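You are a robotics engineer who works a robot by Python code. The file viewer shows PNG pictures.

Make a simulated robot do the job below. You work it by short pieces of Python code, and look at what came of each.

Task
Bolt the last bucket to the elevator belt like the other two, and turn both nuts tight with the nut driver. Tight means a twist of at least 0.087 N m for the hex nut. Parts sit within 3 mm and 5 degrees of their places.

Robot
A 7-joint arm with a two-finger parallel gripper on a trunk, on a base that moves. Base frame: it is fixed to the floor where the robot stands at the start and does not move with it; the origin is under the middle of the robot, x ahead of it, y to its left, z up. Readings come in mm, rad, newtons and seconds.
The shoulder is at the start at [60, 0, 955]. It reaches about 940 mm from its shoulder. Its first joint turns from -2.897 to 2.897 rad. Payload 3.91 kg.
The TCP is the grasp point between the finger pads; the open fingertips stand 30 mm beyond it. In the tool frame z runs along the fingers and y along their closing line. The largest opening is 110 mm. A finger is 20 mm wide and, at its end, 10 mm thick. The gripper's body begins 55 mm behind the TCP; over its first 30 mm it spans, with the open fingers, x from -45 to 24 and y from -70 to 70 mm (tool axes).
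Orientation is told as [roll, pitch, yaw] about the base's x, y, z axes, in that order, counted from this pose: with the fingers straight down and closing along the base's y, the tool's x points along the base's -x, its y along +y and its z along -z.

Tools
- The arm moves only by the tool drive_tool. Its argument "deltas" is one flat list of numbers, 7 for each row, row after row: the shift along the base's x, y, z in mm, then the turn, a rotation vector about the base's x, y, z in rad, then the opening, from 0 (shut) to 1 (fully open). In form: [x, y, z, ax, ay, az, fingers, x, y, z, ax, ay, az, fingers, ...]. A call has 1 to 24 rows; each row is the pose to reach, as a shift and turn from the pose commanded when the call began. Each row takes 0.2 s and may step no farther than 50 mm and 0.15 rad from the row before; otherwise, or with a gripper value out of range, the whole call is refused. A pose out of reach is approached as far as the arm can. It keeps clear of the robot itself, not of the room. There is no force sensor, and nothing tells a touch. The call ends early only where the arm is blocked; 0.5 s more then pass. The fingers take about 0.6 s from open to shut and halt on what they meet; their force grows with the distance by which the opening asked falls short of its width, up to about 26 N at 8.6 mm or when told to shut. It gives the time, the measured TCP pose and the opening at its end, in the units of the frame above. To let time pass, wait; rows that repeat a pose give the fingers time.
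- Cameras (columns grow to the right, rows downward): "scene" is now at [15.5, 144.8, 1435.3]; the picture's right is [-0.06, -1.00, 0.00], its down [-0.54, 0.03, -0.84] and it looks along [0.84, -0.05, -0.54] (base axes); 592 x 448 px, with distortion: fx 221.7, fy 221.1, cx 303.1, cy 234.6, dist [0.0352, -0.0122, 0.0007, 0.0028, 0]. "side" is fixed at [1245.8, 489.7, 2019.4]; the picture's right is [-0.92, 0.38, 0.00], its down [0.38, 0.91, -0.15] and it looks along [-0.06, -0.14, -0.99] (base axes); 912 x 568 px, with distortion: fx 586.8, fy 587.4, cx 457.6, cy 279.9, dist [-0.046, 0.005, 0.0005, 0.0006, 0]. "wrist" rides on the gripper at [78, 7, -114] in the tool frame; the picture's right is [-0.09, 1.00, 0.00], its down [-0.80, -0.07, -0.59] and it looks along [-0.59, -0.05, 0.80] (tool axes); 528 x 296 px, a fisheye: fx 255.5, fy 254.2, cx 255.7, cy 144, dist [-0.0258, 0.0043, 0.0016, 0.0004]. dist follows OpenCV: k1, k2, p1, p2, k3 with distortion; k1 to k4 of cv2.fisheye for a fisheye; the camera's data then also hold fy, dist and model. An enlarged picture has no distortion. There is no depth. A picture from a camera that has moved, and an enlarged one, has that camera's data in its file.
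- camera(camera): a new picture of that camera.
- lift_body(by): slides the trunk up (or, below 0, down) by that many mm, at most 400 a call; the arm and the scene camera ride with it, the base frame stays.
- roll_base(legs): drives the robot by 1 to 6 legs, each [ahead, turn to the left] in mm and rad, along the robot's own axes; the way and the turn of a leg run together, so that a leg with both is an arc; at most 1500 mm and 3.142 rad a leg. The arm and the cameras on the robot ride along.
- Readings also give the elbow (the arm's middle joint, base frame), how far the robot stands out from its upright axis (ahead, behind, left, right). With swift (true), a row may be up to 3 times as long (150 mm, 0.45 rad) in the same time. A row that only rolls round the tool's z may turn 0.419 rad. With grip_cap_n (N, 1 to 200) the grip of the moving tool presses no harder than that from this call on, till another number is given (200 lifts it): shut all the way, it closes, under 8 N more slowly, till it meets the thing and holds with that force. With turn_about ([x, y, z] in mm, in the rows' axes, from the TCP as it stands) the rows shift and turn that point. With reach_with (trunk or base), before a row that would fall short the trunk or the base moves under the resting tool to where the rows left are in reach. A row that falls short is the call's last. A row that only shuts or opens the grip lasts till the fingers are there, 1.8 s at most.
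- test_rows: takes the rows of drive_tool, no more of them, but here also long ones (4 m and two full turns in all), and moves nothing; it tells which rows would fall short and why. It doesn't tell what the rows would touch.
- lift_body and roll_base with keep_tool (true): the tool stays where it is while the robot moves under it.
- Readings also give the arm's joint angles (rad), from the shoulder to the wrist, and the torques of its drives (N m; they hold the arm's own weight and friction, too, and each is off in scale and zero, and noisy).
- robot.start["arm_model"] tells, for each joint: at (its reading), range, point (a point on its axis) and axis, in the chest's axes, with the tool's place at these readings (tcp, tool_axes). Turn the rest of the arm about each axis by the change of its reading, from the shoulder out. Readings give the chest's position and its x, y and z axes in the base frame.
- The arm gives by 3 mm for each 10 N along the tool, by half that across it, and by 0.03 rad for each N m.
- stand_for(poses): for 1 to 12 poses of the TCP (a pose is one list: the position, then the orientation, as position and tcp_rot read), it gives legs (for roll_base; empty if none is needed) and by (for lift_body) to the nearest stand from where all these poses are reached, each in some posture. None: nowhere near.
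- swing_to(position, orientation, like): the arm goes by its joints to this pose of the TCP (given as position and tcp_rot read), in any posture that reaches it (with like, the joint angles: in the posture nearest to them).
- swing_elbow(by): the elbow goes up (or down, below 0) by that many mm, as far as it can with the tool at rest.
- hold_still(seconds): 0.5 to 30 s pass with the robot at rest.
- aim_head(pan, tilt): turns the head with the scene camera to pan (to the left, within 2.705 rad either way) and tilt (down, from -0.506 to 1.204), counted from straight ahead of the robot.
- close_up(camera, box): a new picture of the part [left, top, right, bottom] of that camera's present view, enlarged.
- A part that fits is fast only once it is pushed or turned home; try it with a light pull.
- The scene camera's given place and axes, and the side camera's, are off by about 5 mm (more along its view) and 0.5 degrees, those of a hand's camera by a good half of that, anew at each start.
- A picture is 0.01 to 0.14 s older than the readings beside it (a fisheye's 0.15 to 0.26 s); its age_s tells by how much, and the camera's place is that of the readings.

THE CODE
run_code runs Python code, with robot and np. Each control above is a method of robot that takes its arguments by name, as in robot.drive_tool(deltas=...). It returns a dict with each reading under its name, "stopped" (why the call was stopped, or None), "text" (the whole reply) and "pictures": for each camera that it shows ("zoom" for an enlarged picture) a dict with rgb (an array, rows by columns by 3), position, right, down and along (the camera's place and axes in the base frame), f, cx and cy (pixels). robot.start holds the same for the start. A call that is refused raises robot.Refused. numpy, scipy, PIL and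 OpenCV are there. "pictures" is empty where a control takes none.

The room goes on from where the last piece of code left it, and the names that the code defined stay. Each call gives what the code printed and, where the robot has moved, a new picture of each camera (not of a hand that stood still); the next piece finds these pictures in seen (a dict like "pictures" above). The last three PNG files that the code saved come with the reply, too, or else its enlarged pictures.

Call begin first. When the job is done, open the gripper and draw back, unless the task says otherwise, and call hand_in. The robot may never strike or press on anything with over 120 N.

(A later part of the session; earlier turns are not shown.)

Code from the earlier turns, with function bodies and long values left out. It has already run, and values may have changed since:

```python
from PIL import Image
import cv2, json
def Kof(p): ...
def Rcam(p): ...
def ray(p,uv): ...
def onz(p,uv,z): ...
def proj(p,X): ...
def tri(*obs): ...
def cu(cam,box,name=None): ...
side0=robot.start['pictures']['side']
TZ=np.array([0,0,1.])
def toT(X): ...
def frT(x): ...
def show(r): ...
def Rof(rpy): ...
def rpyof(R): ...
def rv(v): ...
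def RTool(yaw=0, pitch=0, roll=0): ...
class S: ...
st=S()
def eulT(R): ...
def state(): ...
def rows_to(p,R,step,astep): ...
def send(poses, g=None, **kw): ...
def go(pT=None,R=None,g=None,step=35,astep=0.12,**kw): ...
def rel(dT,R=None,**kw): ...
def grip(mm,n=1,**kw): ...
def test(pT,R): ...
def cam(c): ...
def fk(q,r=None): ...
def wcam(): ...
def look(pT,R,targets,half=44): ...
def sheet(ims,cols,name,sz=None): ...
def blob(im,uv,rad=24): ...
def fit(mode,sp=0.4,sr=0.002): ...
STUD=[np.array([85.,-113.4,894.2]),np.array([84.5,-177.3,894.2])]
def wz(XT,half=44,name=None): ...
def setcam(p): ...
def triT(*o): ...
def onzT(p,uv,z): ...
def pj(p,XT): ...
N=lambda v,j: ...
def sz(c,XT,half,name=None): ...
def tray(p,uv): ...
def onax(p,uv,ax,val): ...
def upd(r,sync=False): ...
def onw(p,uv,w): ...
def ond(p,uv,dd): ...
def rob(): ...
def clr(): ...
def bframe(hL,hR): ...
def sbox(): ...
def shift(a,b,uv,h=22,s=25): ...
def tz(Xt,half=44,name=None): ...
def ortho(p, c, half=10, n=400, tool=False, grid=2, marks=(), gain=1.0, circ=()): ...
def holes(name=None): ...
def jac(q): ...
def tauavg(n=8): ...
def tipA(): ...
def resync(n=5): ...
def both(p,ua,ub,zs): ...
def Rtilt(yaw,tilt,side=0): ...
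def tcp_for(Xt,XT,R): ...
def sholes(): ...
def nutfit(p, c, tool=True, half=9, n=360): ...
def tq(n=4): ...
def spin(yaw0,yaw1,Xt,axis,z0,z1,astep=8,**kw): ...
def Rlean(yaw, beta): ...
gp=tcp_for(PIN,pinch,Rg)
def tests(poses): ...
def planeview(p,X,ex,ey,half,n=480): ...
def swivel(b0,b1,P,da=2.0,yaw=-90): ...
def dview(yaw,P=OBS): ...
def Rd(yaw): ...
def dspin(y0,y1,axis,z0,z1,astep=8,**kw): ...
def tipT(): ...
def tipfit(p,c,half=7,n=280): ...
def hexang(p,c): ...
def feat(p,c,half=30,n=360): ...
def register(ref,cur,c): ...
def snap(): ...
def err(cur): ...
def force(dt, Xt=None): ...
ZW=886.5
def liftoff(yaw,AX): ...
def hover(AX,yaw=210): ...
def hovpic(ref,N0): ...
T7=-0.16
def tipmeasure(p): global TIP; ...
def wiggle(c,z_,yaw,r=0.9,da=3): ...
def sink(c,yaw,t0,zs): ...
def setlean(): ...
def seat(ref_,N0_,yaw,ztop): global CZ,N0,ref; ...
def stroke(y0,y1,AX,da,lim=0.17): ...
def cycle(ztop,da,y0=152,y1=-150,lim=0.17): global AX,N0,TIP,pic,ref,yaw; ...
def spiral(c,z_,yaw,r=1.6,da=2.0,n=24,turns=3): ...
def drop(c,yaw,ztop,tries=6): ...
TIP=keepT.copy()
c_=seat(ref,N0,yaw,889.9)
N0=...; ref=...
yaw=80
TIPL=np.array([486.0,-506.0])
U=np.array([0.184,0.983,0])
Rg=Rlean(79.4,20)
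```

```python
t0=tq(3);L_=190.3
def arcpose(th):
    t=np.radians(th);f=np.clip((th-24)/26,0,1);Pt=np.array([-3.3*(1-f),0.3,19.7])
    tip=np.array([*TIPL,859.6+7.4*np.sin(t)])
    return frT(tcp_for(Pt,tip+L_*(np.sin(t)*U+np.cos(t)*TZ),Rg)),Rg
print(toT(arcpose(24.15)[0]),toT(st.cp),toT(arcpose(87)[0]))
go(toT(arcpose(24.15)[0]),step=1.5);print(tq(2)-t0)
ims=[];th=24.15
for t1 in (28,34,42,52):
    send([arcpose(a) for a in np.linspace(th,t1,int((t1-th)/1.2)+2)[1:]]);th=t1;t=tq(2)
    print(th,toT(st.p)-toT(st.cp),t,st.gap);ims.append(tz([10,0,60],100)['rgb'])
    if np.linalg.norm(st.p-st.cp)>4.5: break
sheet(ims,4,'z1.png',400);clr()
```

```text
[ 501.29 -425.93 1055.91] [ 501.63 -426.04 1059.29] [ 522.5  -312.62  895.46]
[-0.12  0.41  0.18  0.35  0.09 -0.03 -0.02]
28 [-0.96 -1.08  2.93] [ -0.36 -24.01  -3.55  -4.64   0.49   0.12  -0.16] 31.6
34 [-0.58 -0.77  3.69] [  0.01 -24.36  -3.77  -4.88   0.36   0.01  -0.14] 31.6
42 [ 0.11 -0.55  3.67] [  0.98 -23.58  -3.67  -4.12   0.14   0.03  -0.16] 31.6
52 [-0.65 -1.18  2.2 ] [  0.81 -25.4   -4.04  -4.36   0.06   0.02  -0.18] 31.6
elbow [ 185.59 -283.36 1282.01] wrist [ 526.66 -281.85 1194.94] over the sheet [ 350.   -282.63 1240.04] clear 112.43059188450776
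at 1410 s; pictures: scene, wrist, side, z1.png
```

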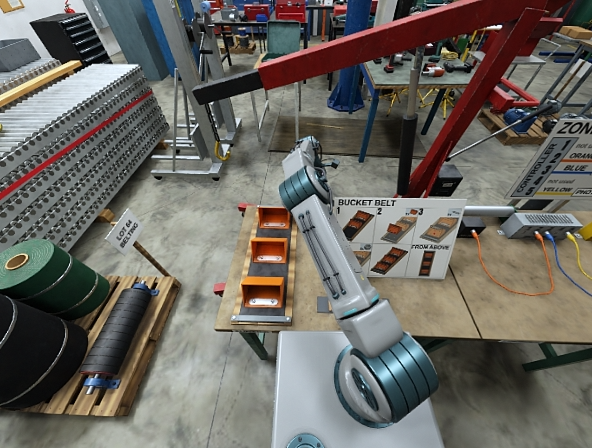

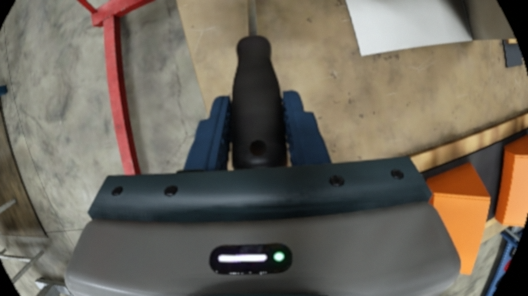

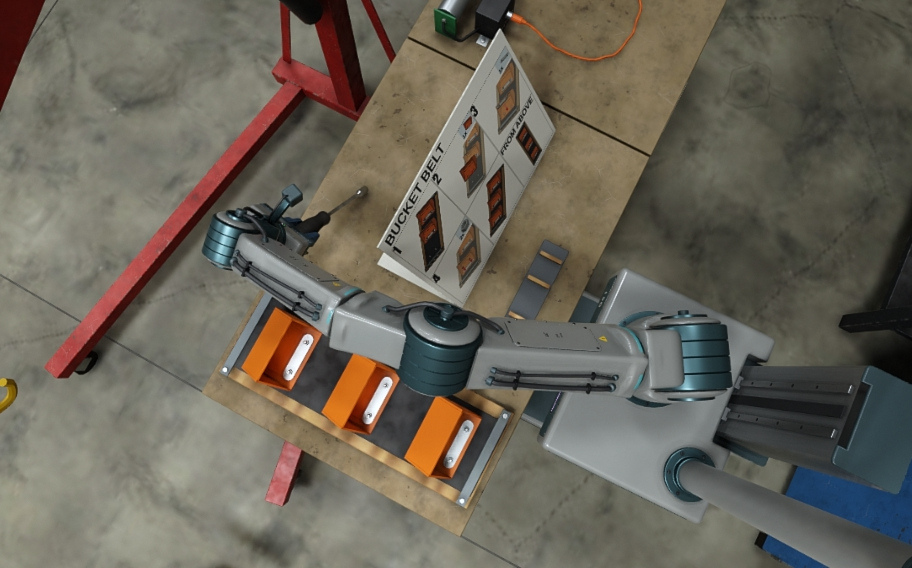

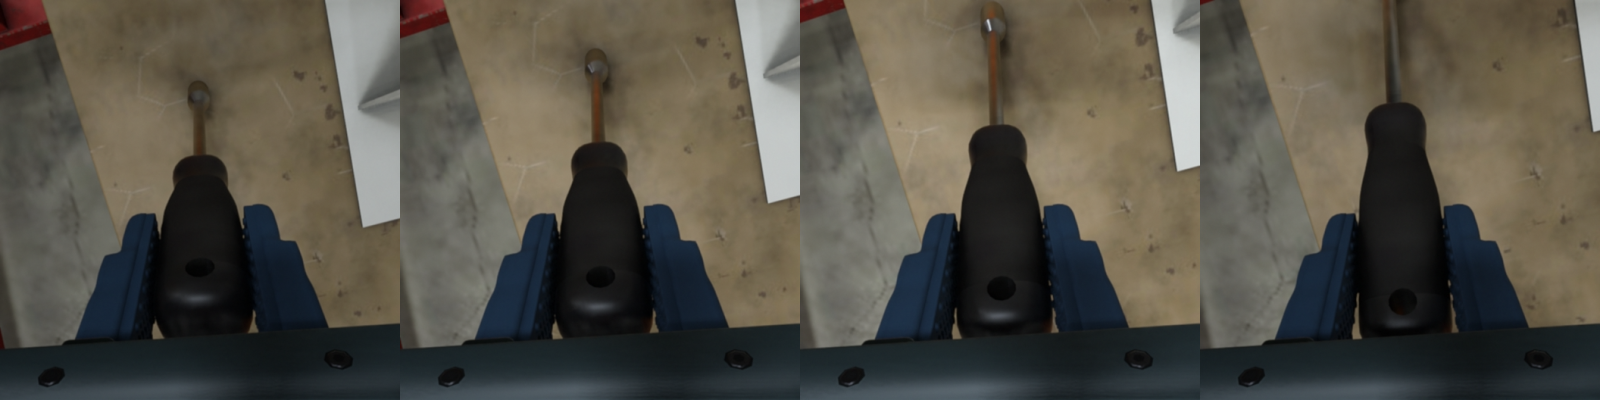

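```python
ims=[]
for t1 in (64,76,84):
    send([arcpose(a) for a in np.linspace(th,t1,int((t1-th)/1.2)+2)[1:]]);th=t1;t=tq(2)
    print(th,toT(st.cp),toT(st.p)-toT(st.cp),t,st.gap)
    if np.linalg.norm(st.p-st.cp)>4.5: break
ims.append(tz([10,0,20],90)['rgb']);clr()
t0=tq(3)
for k in range(9):
    rel([0,0,-1.5],step=1.5);t=tq(2);print(toT(st.cp)[2].round(1),toT(st.p)-toT(st.cp),t-t0)
    if t[1]-t0[1]>1.8 or toT(st.cp)[2]<892.5: break
ims.append(tz([10,0,20],90)['rgb']);sheet(ims,2,'z1.png')
```

```text
64 [ 519.01 -331.3   968.19] [ 0.26 -0.24  1.61] [  0.31 -26.61  -3.92  -4.65   0.18  -0.    -0.15] 32.0
76 [ 521.51 -317.92  931.33] [-0.25 -1.09  0.27] [  0.46 -27.71  -4.12  -4.6   -0.     0.11  -0.16] 31.3
84 [ 522.36 -313.39  905.36] [-1.07 -2.    0.84] [  0.44 -27.99  -3.97  -4.5   -0.01   0.11  -0.15] 31.7
elbow [ 201.83 -274.72 1209.54] wrist [ 534.46 -244.6  1098.26] over the sheet [ 350.   -261.3  1159.97] clear 34.11154522349721
903.9 [-1.95 -0.09  1.04] [-0.85 -0.35  0.49 -0.45  0.36 -0.07  0.  ]
902.4 [0.15 0.24 1.94] [-0.21 -0.36  0.02 -0.31  0.06 -0.12 -0.07]
900.9 [-0.68  0.03  1.14] [ 0.1  -0.13 -0.1   0.06  0.04 -0.01 -0.03]
899.4 [-1.71 -1.2   1.24] [ 0.04 -0.53 -0.03 -0.24 -0.02 -0.17 -0.09]
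897.9 [-1.13 -0.51  1.54] [-0.23 -0.16  0.05 -0.43  0.09 -0.1  -0.04]
896.4 [-0.65 -0.4   0.44] [-0.99 -0.53  0.51 -0.41  0.33 -0.12 -0.02]
894.9 [-1.3  -0.24  0.64] [-0.13 -0.28  0.1  -0.03  0.1  -0.01 -0.  ]
893.4 [-0.9   0.08  2.54] [-0.09  0.84  0.41  0.11  0.11 -0.04 -0.01]
891.9 [-0.68  0.03  4.04] [-0.35  1.52  0.69 -0.03  0.32 -0.52  0.02]
at 1435 s; pictures: scene, wrist, side, z1.png
```

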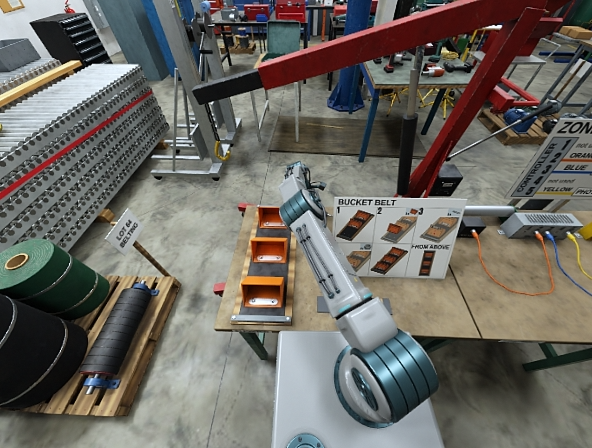

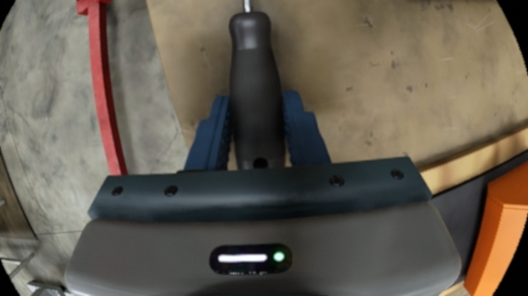

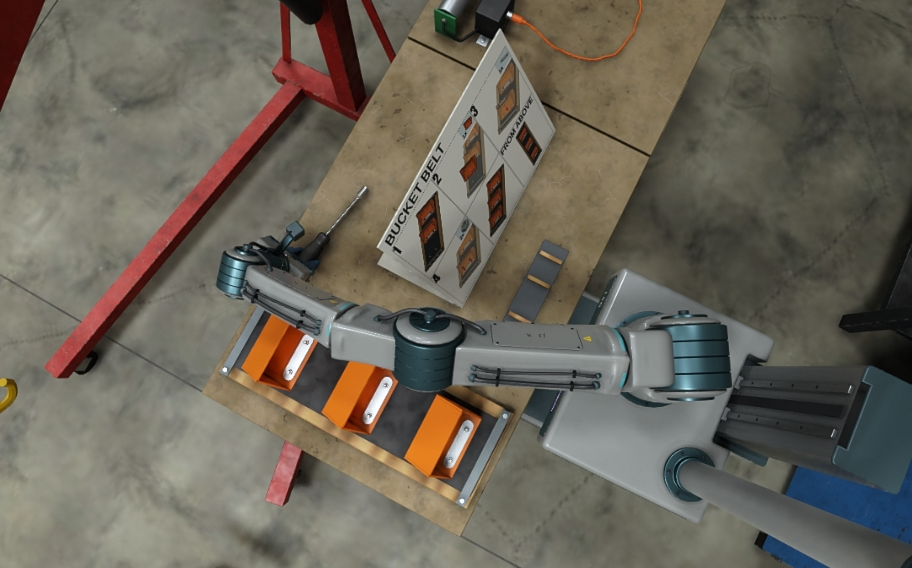

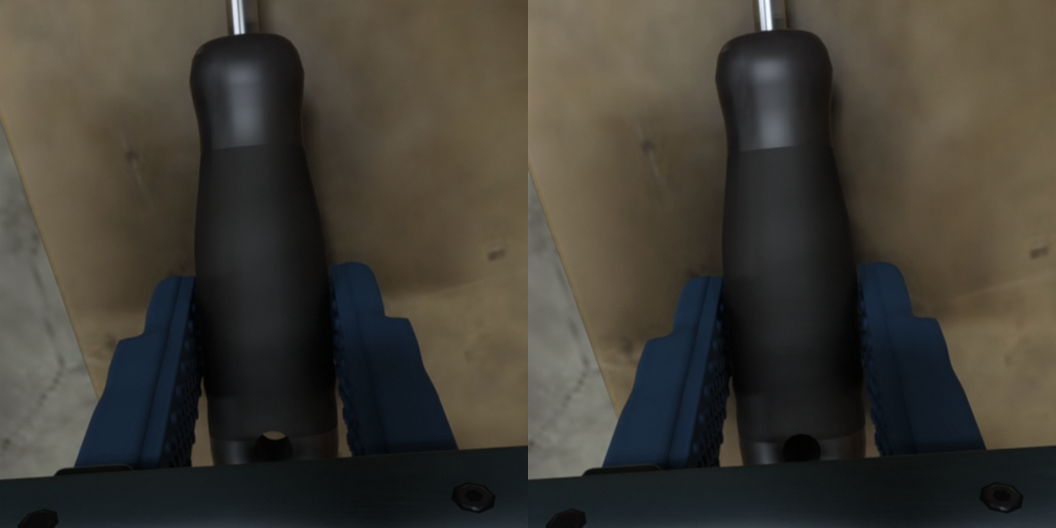

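```python
rel([0,0,2]);ims=[]
for g_ in (36,42,54):
    grip(g_,3);upd(robot.hold_still(seconds=1.5));ims.append(tz([10,0,20],90)['rgb']);print(st.gap)
upd(robot.hold_still(seconds=3));ims.append(tz([10,0,20],90)['rgb'])
sheet(ims,4,'z1.png',400)
```

```text
35.5
42.5
53.7
at 1445 s; pictures: scene, wrist, side, z1.png
```

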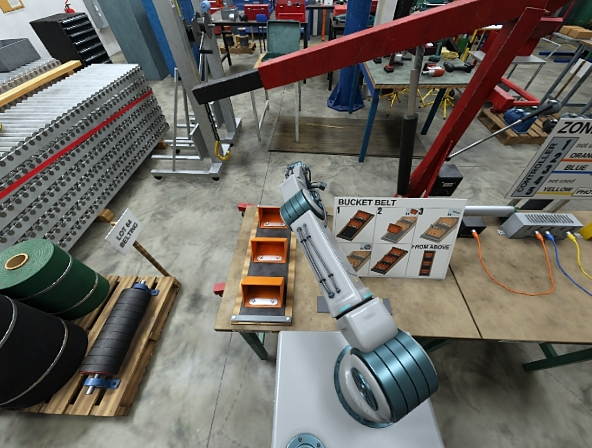

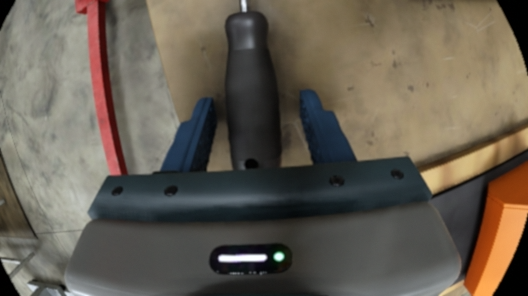

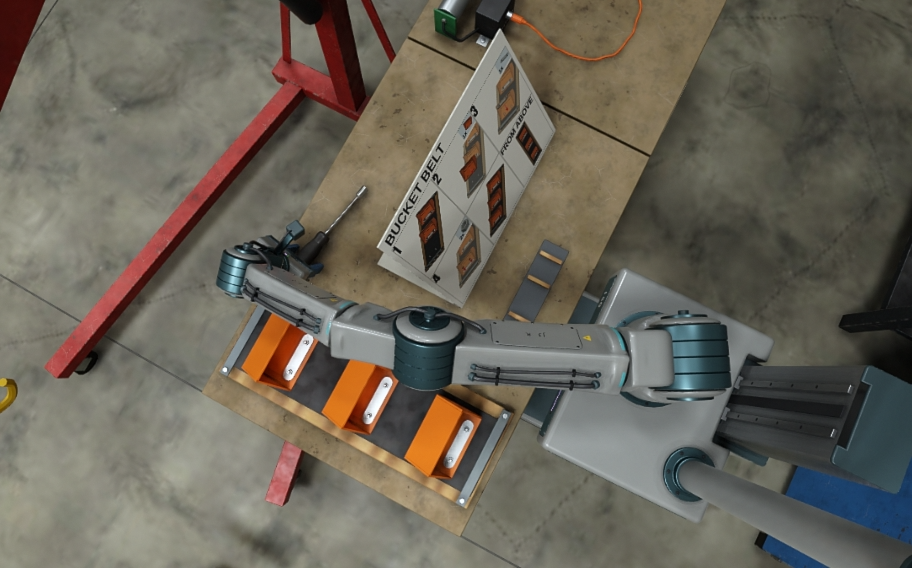

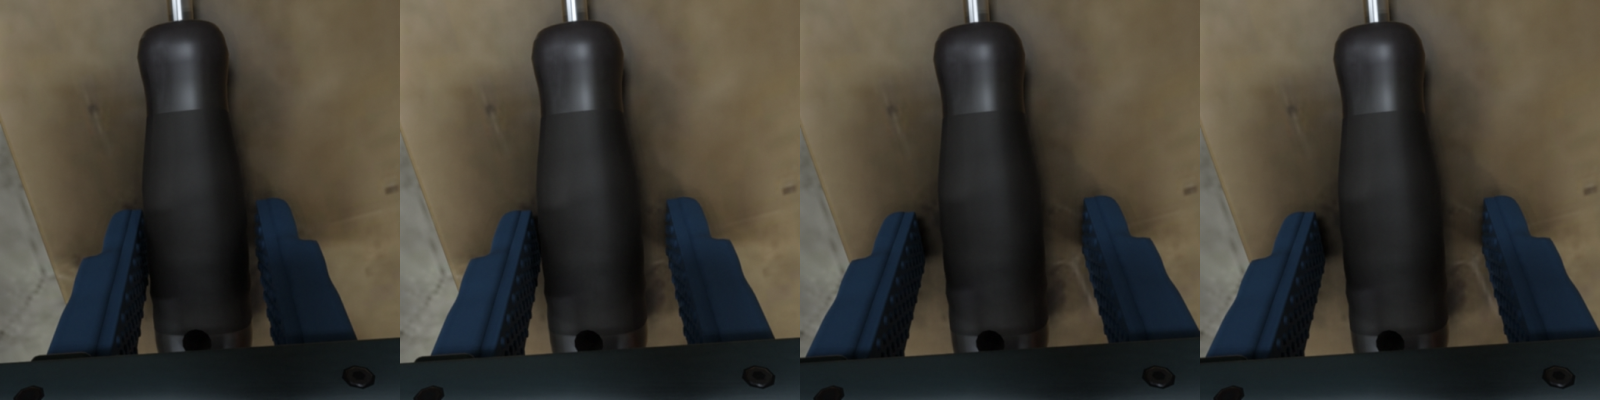

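```python
rel([0,0,45],step=8);go([490,-290,1060],Rlean(79.4,0),step=25,astep=0.07)
go([200,-200,1100],RTool(0),g=1.0,step=30)
f2=look([196,-146,1010],RTool(0),[STUD[1]+[176,0,0],STUD[0]+[176,0,0]])
upd(robot.roll_base(legs=[[-180,0]]),True)
f1=look([20,-146,1010],RTool(0),[STUD[1],STUD[0]]);wide=wz([85,-146,890],80)
ims=[]
for p,s in zip(f1['z']+f2['z'],[STUD[1],STUD[0],STUD[1]+[176,0,0],STUD[0]+[176,0,0]]):
    c,sc_=tipfit(p,s);print(c,sc_);ims.append(ortho(p,c,14,n=400,circ=[2]))
sheet(ims,4,'z1.png');Image.fromarray(wide['rgb']).save('z2.png')
```

```text
[  84.3  -178.95  894.2 ] 0.91
[  85.   -115.05  894.2 ] 0.94
[ 258.45 -178.    894.2 ] 0.85
[ 259.05 -114.2   894.2 ] 0.86
at 1456 s; pictures: scene, wrist, side, z1.png, z2.png
```

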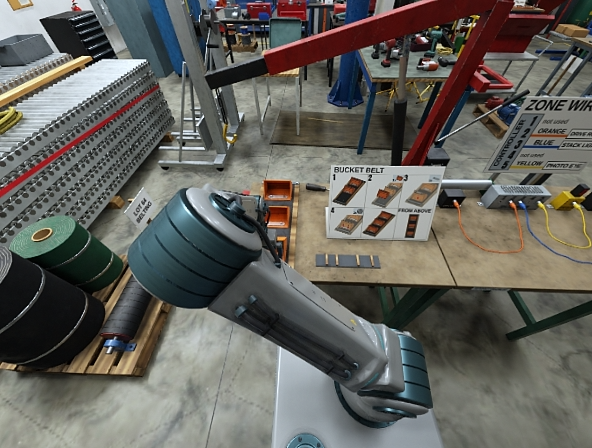

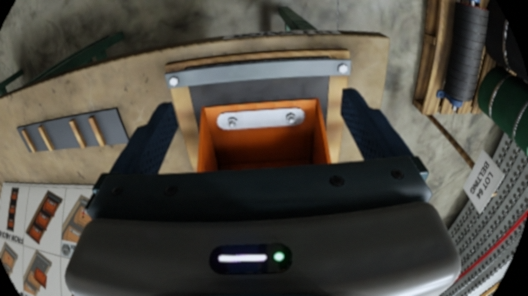

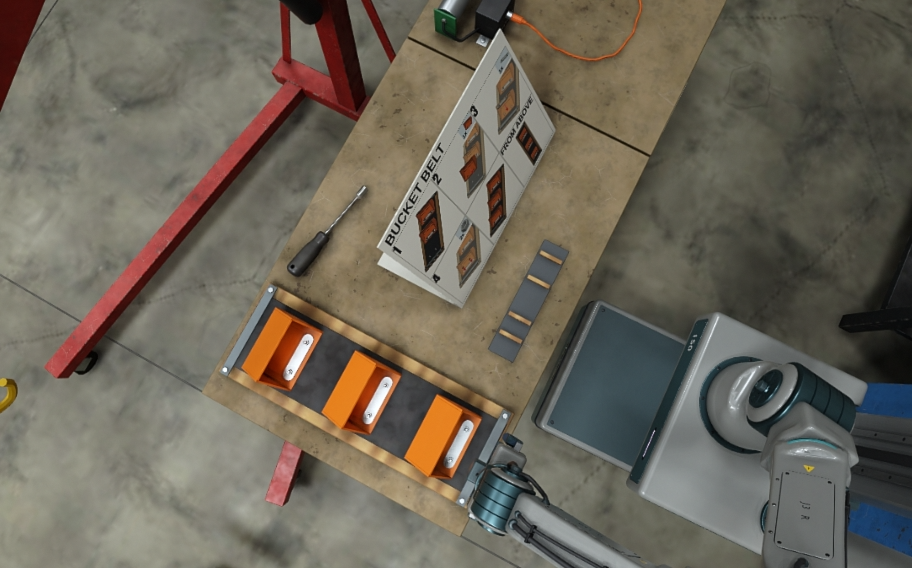

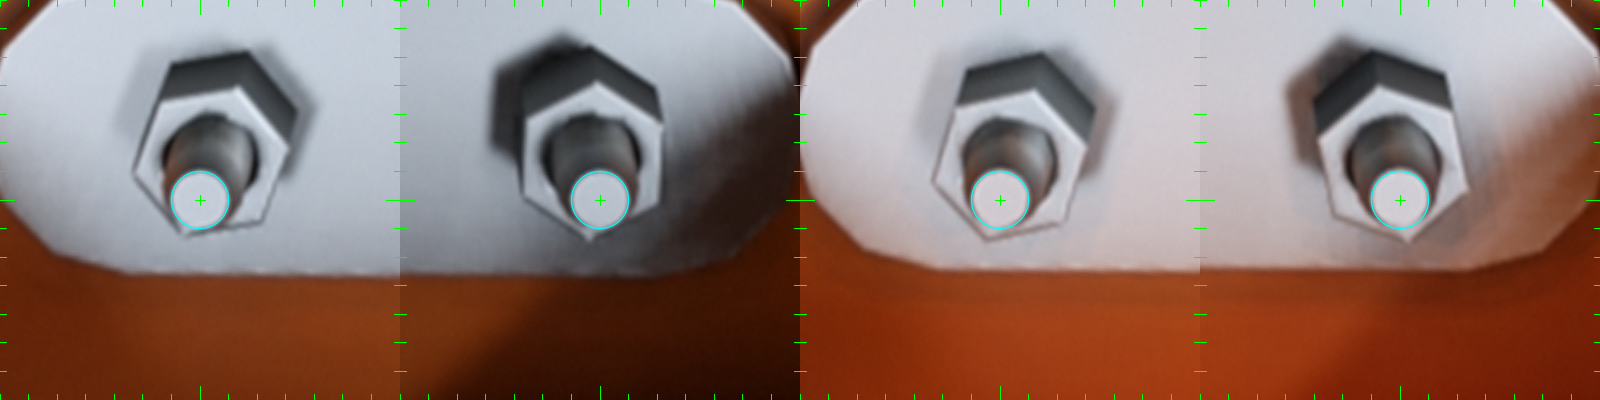

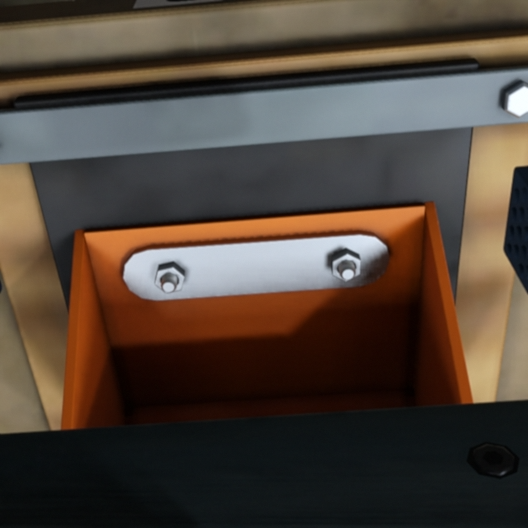

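```python
go([10,-200,1180],RTool(0),step=30);go([-50,-400,1270],step=30);upd(robot.hold_still(seconds=2));state()
fin=cam('side');d=np.abs(cv2.GaussianBlur(fin['rgb'],(0,0),1).astype(int)-cv2.GaussianBlur(side0['rgb'],(0,0),1).astype(int)).max(2)
Image.fromarray(np.clip(d*3,0,255).astype(np.uint8)).save('z1.png')
cu('side',[200,150,560,540],'z2.png');
```

```text
t 1462.7 pT [ -49.4  -399.55 1271.1 ] cmd [ -50. -400. 1270.] rpy [ 0.23 -0.06  0.13] cmd [ 0.  0. -0.] gap 109.6 
 q [-1.38 -0.56 -0.82  2.15 -0.4   1.41  0.74] tau [-0.14  3.06  3.97 -6.74  0.09  0.07 -0.18] trunk [-606.0, 4.0]
at 1463 s; pictures: scene, wrist, side, z1.png, z2.png
```

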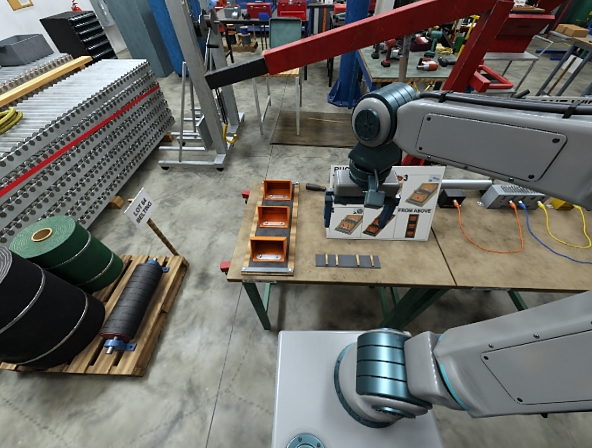

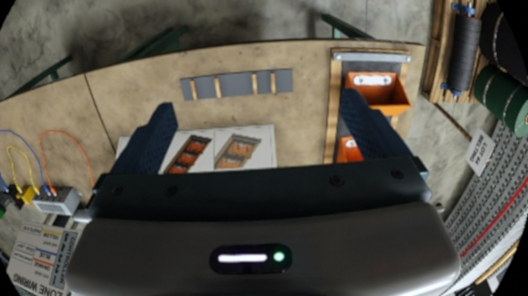

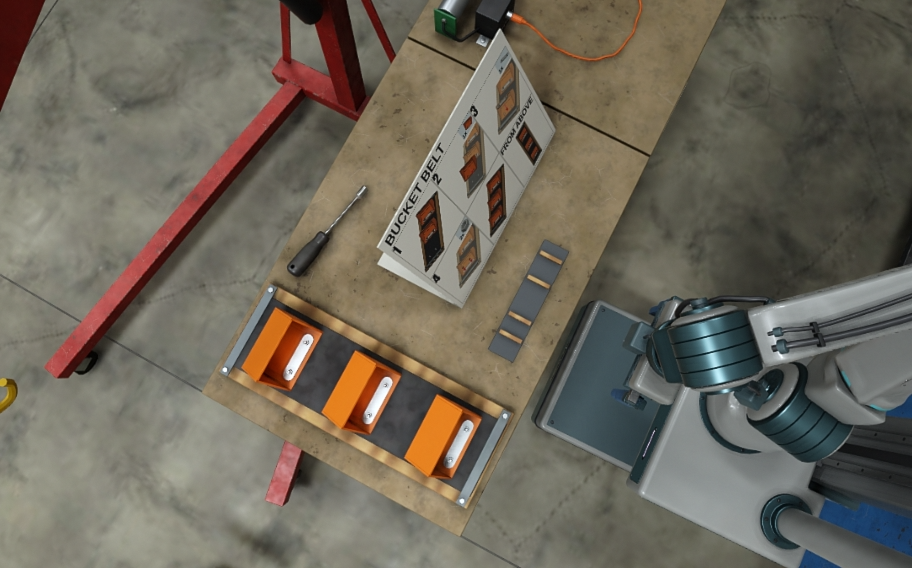

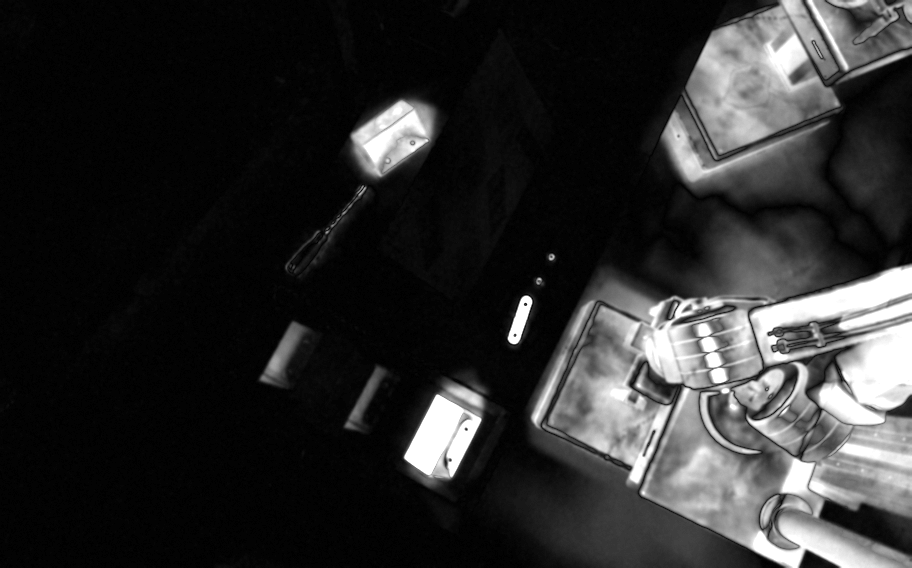

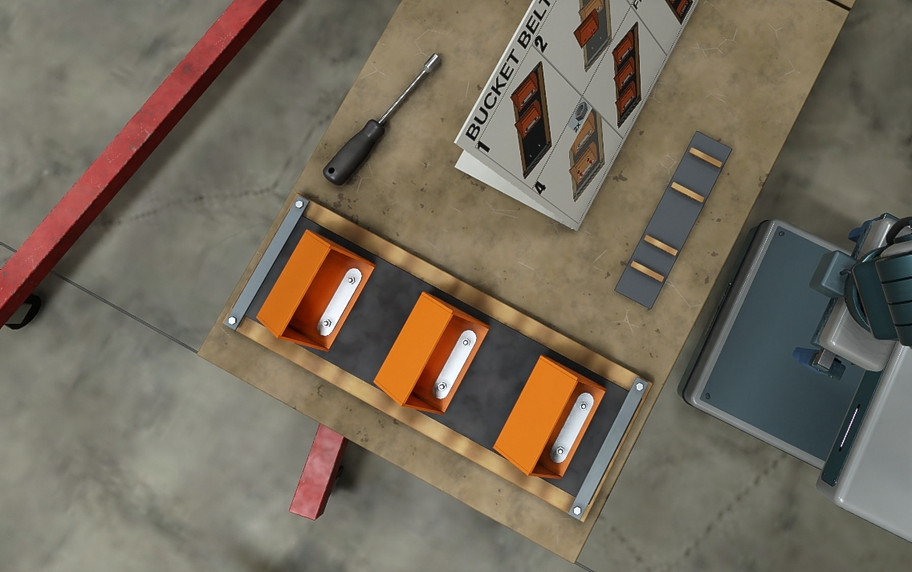

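Request:
hand_in()

```text
Handed in.
```

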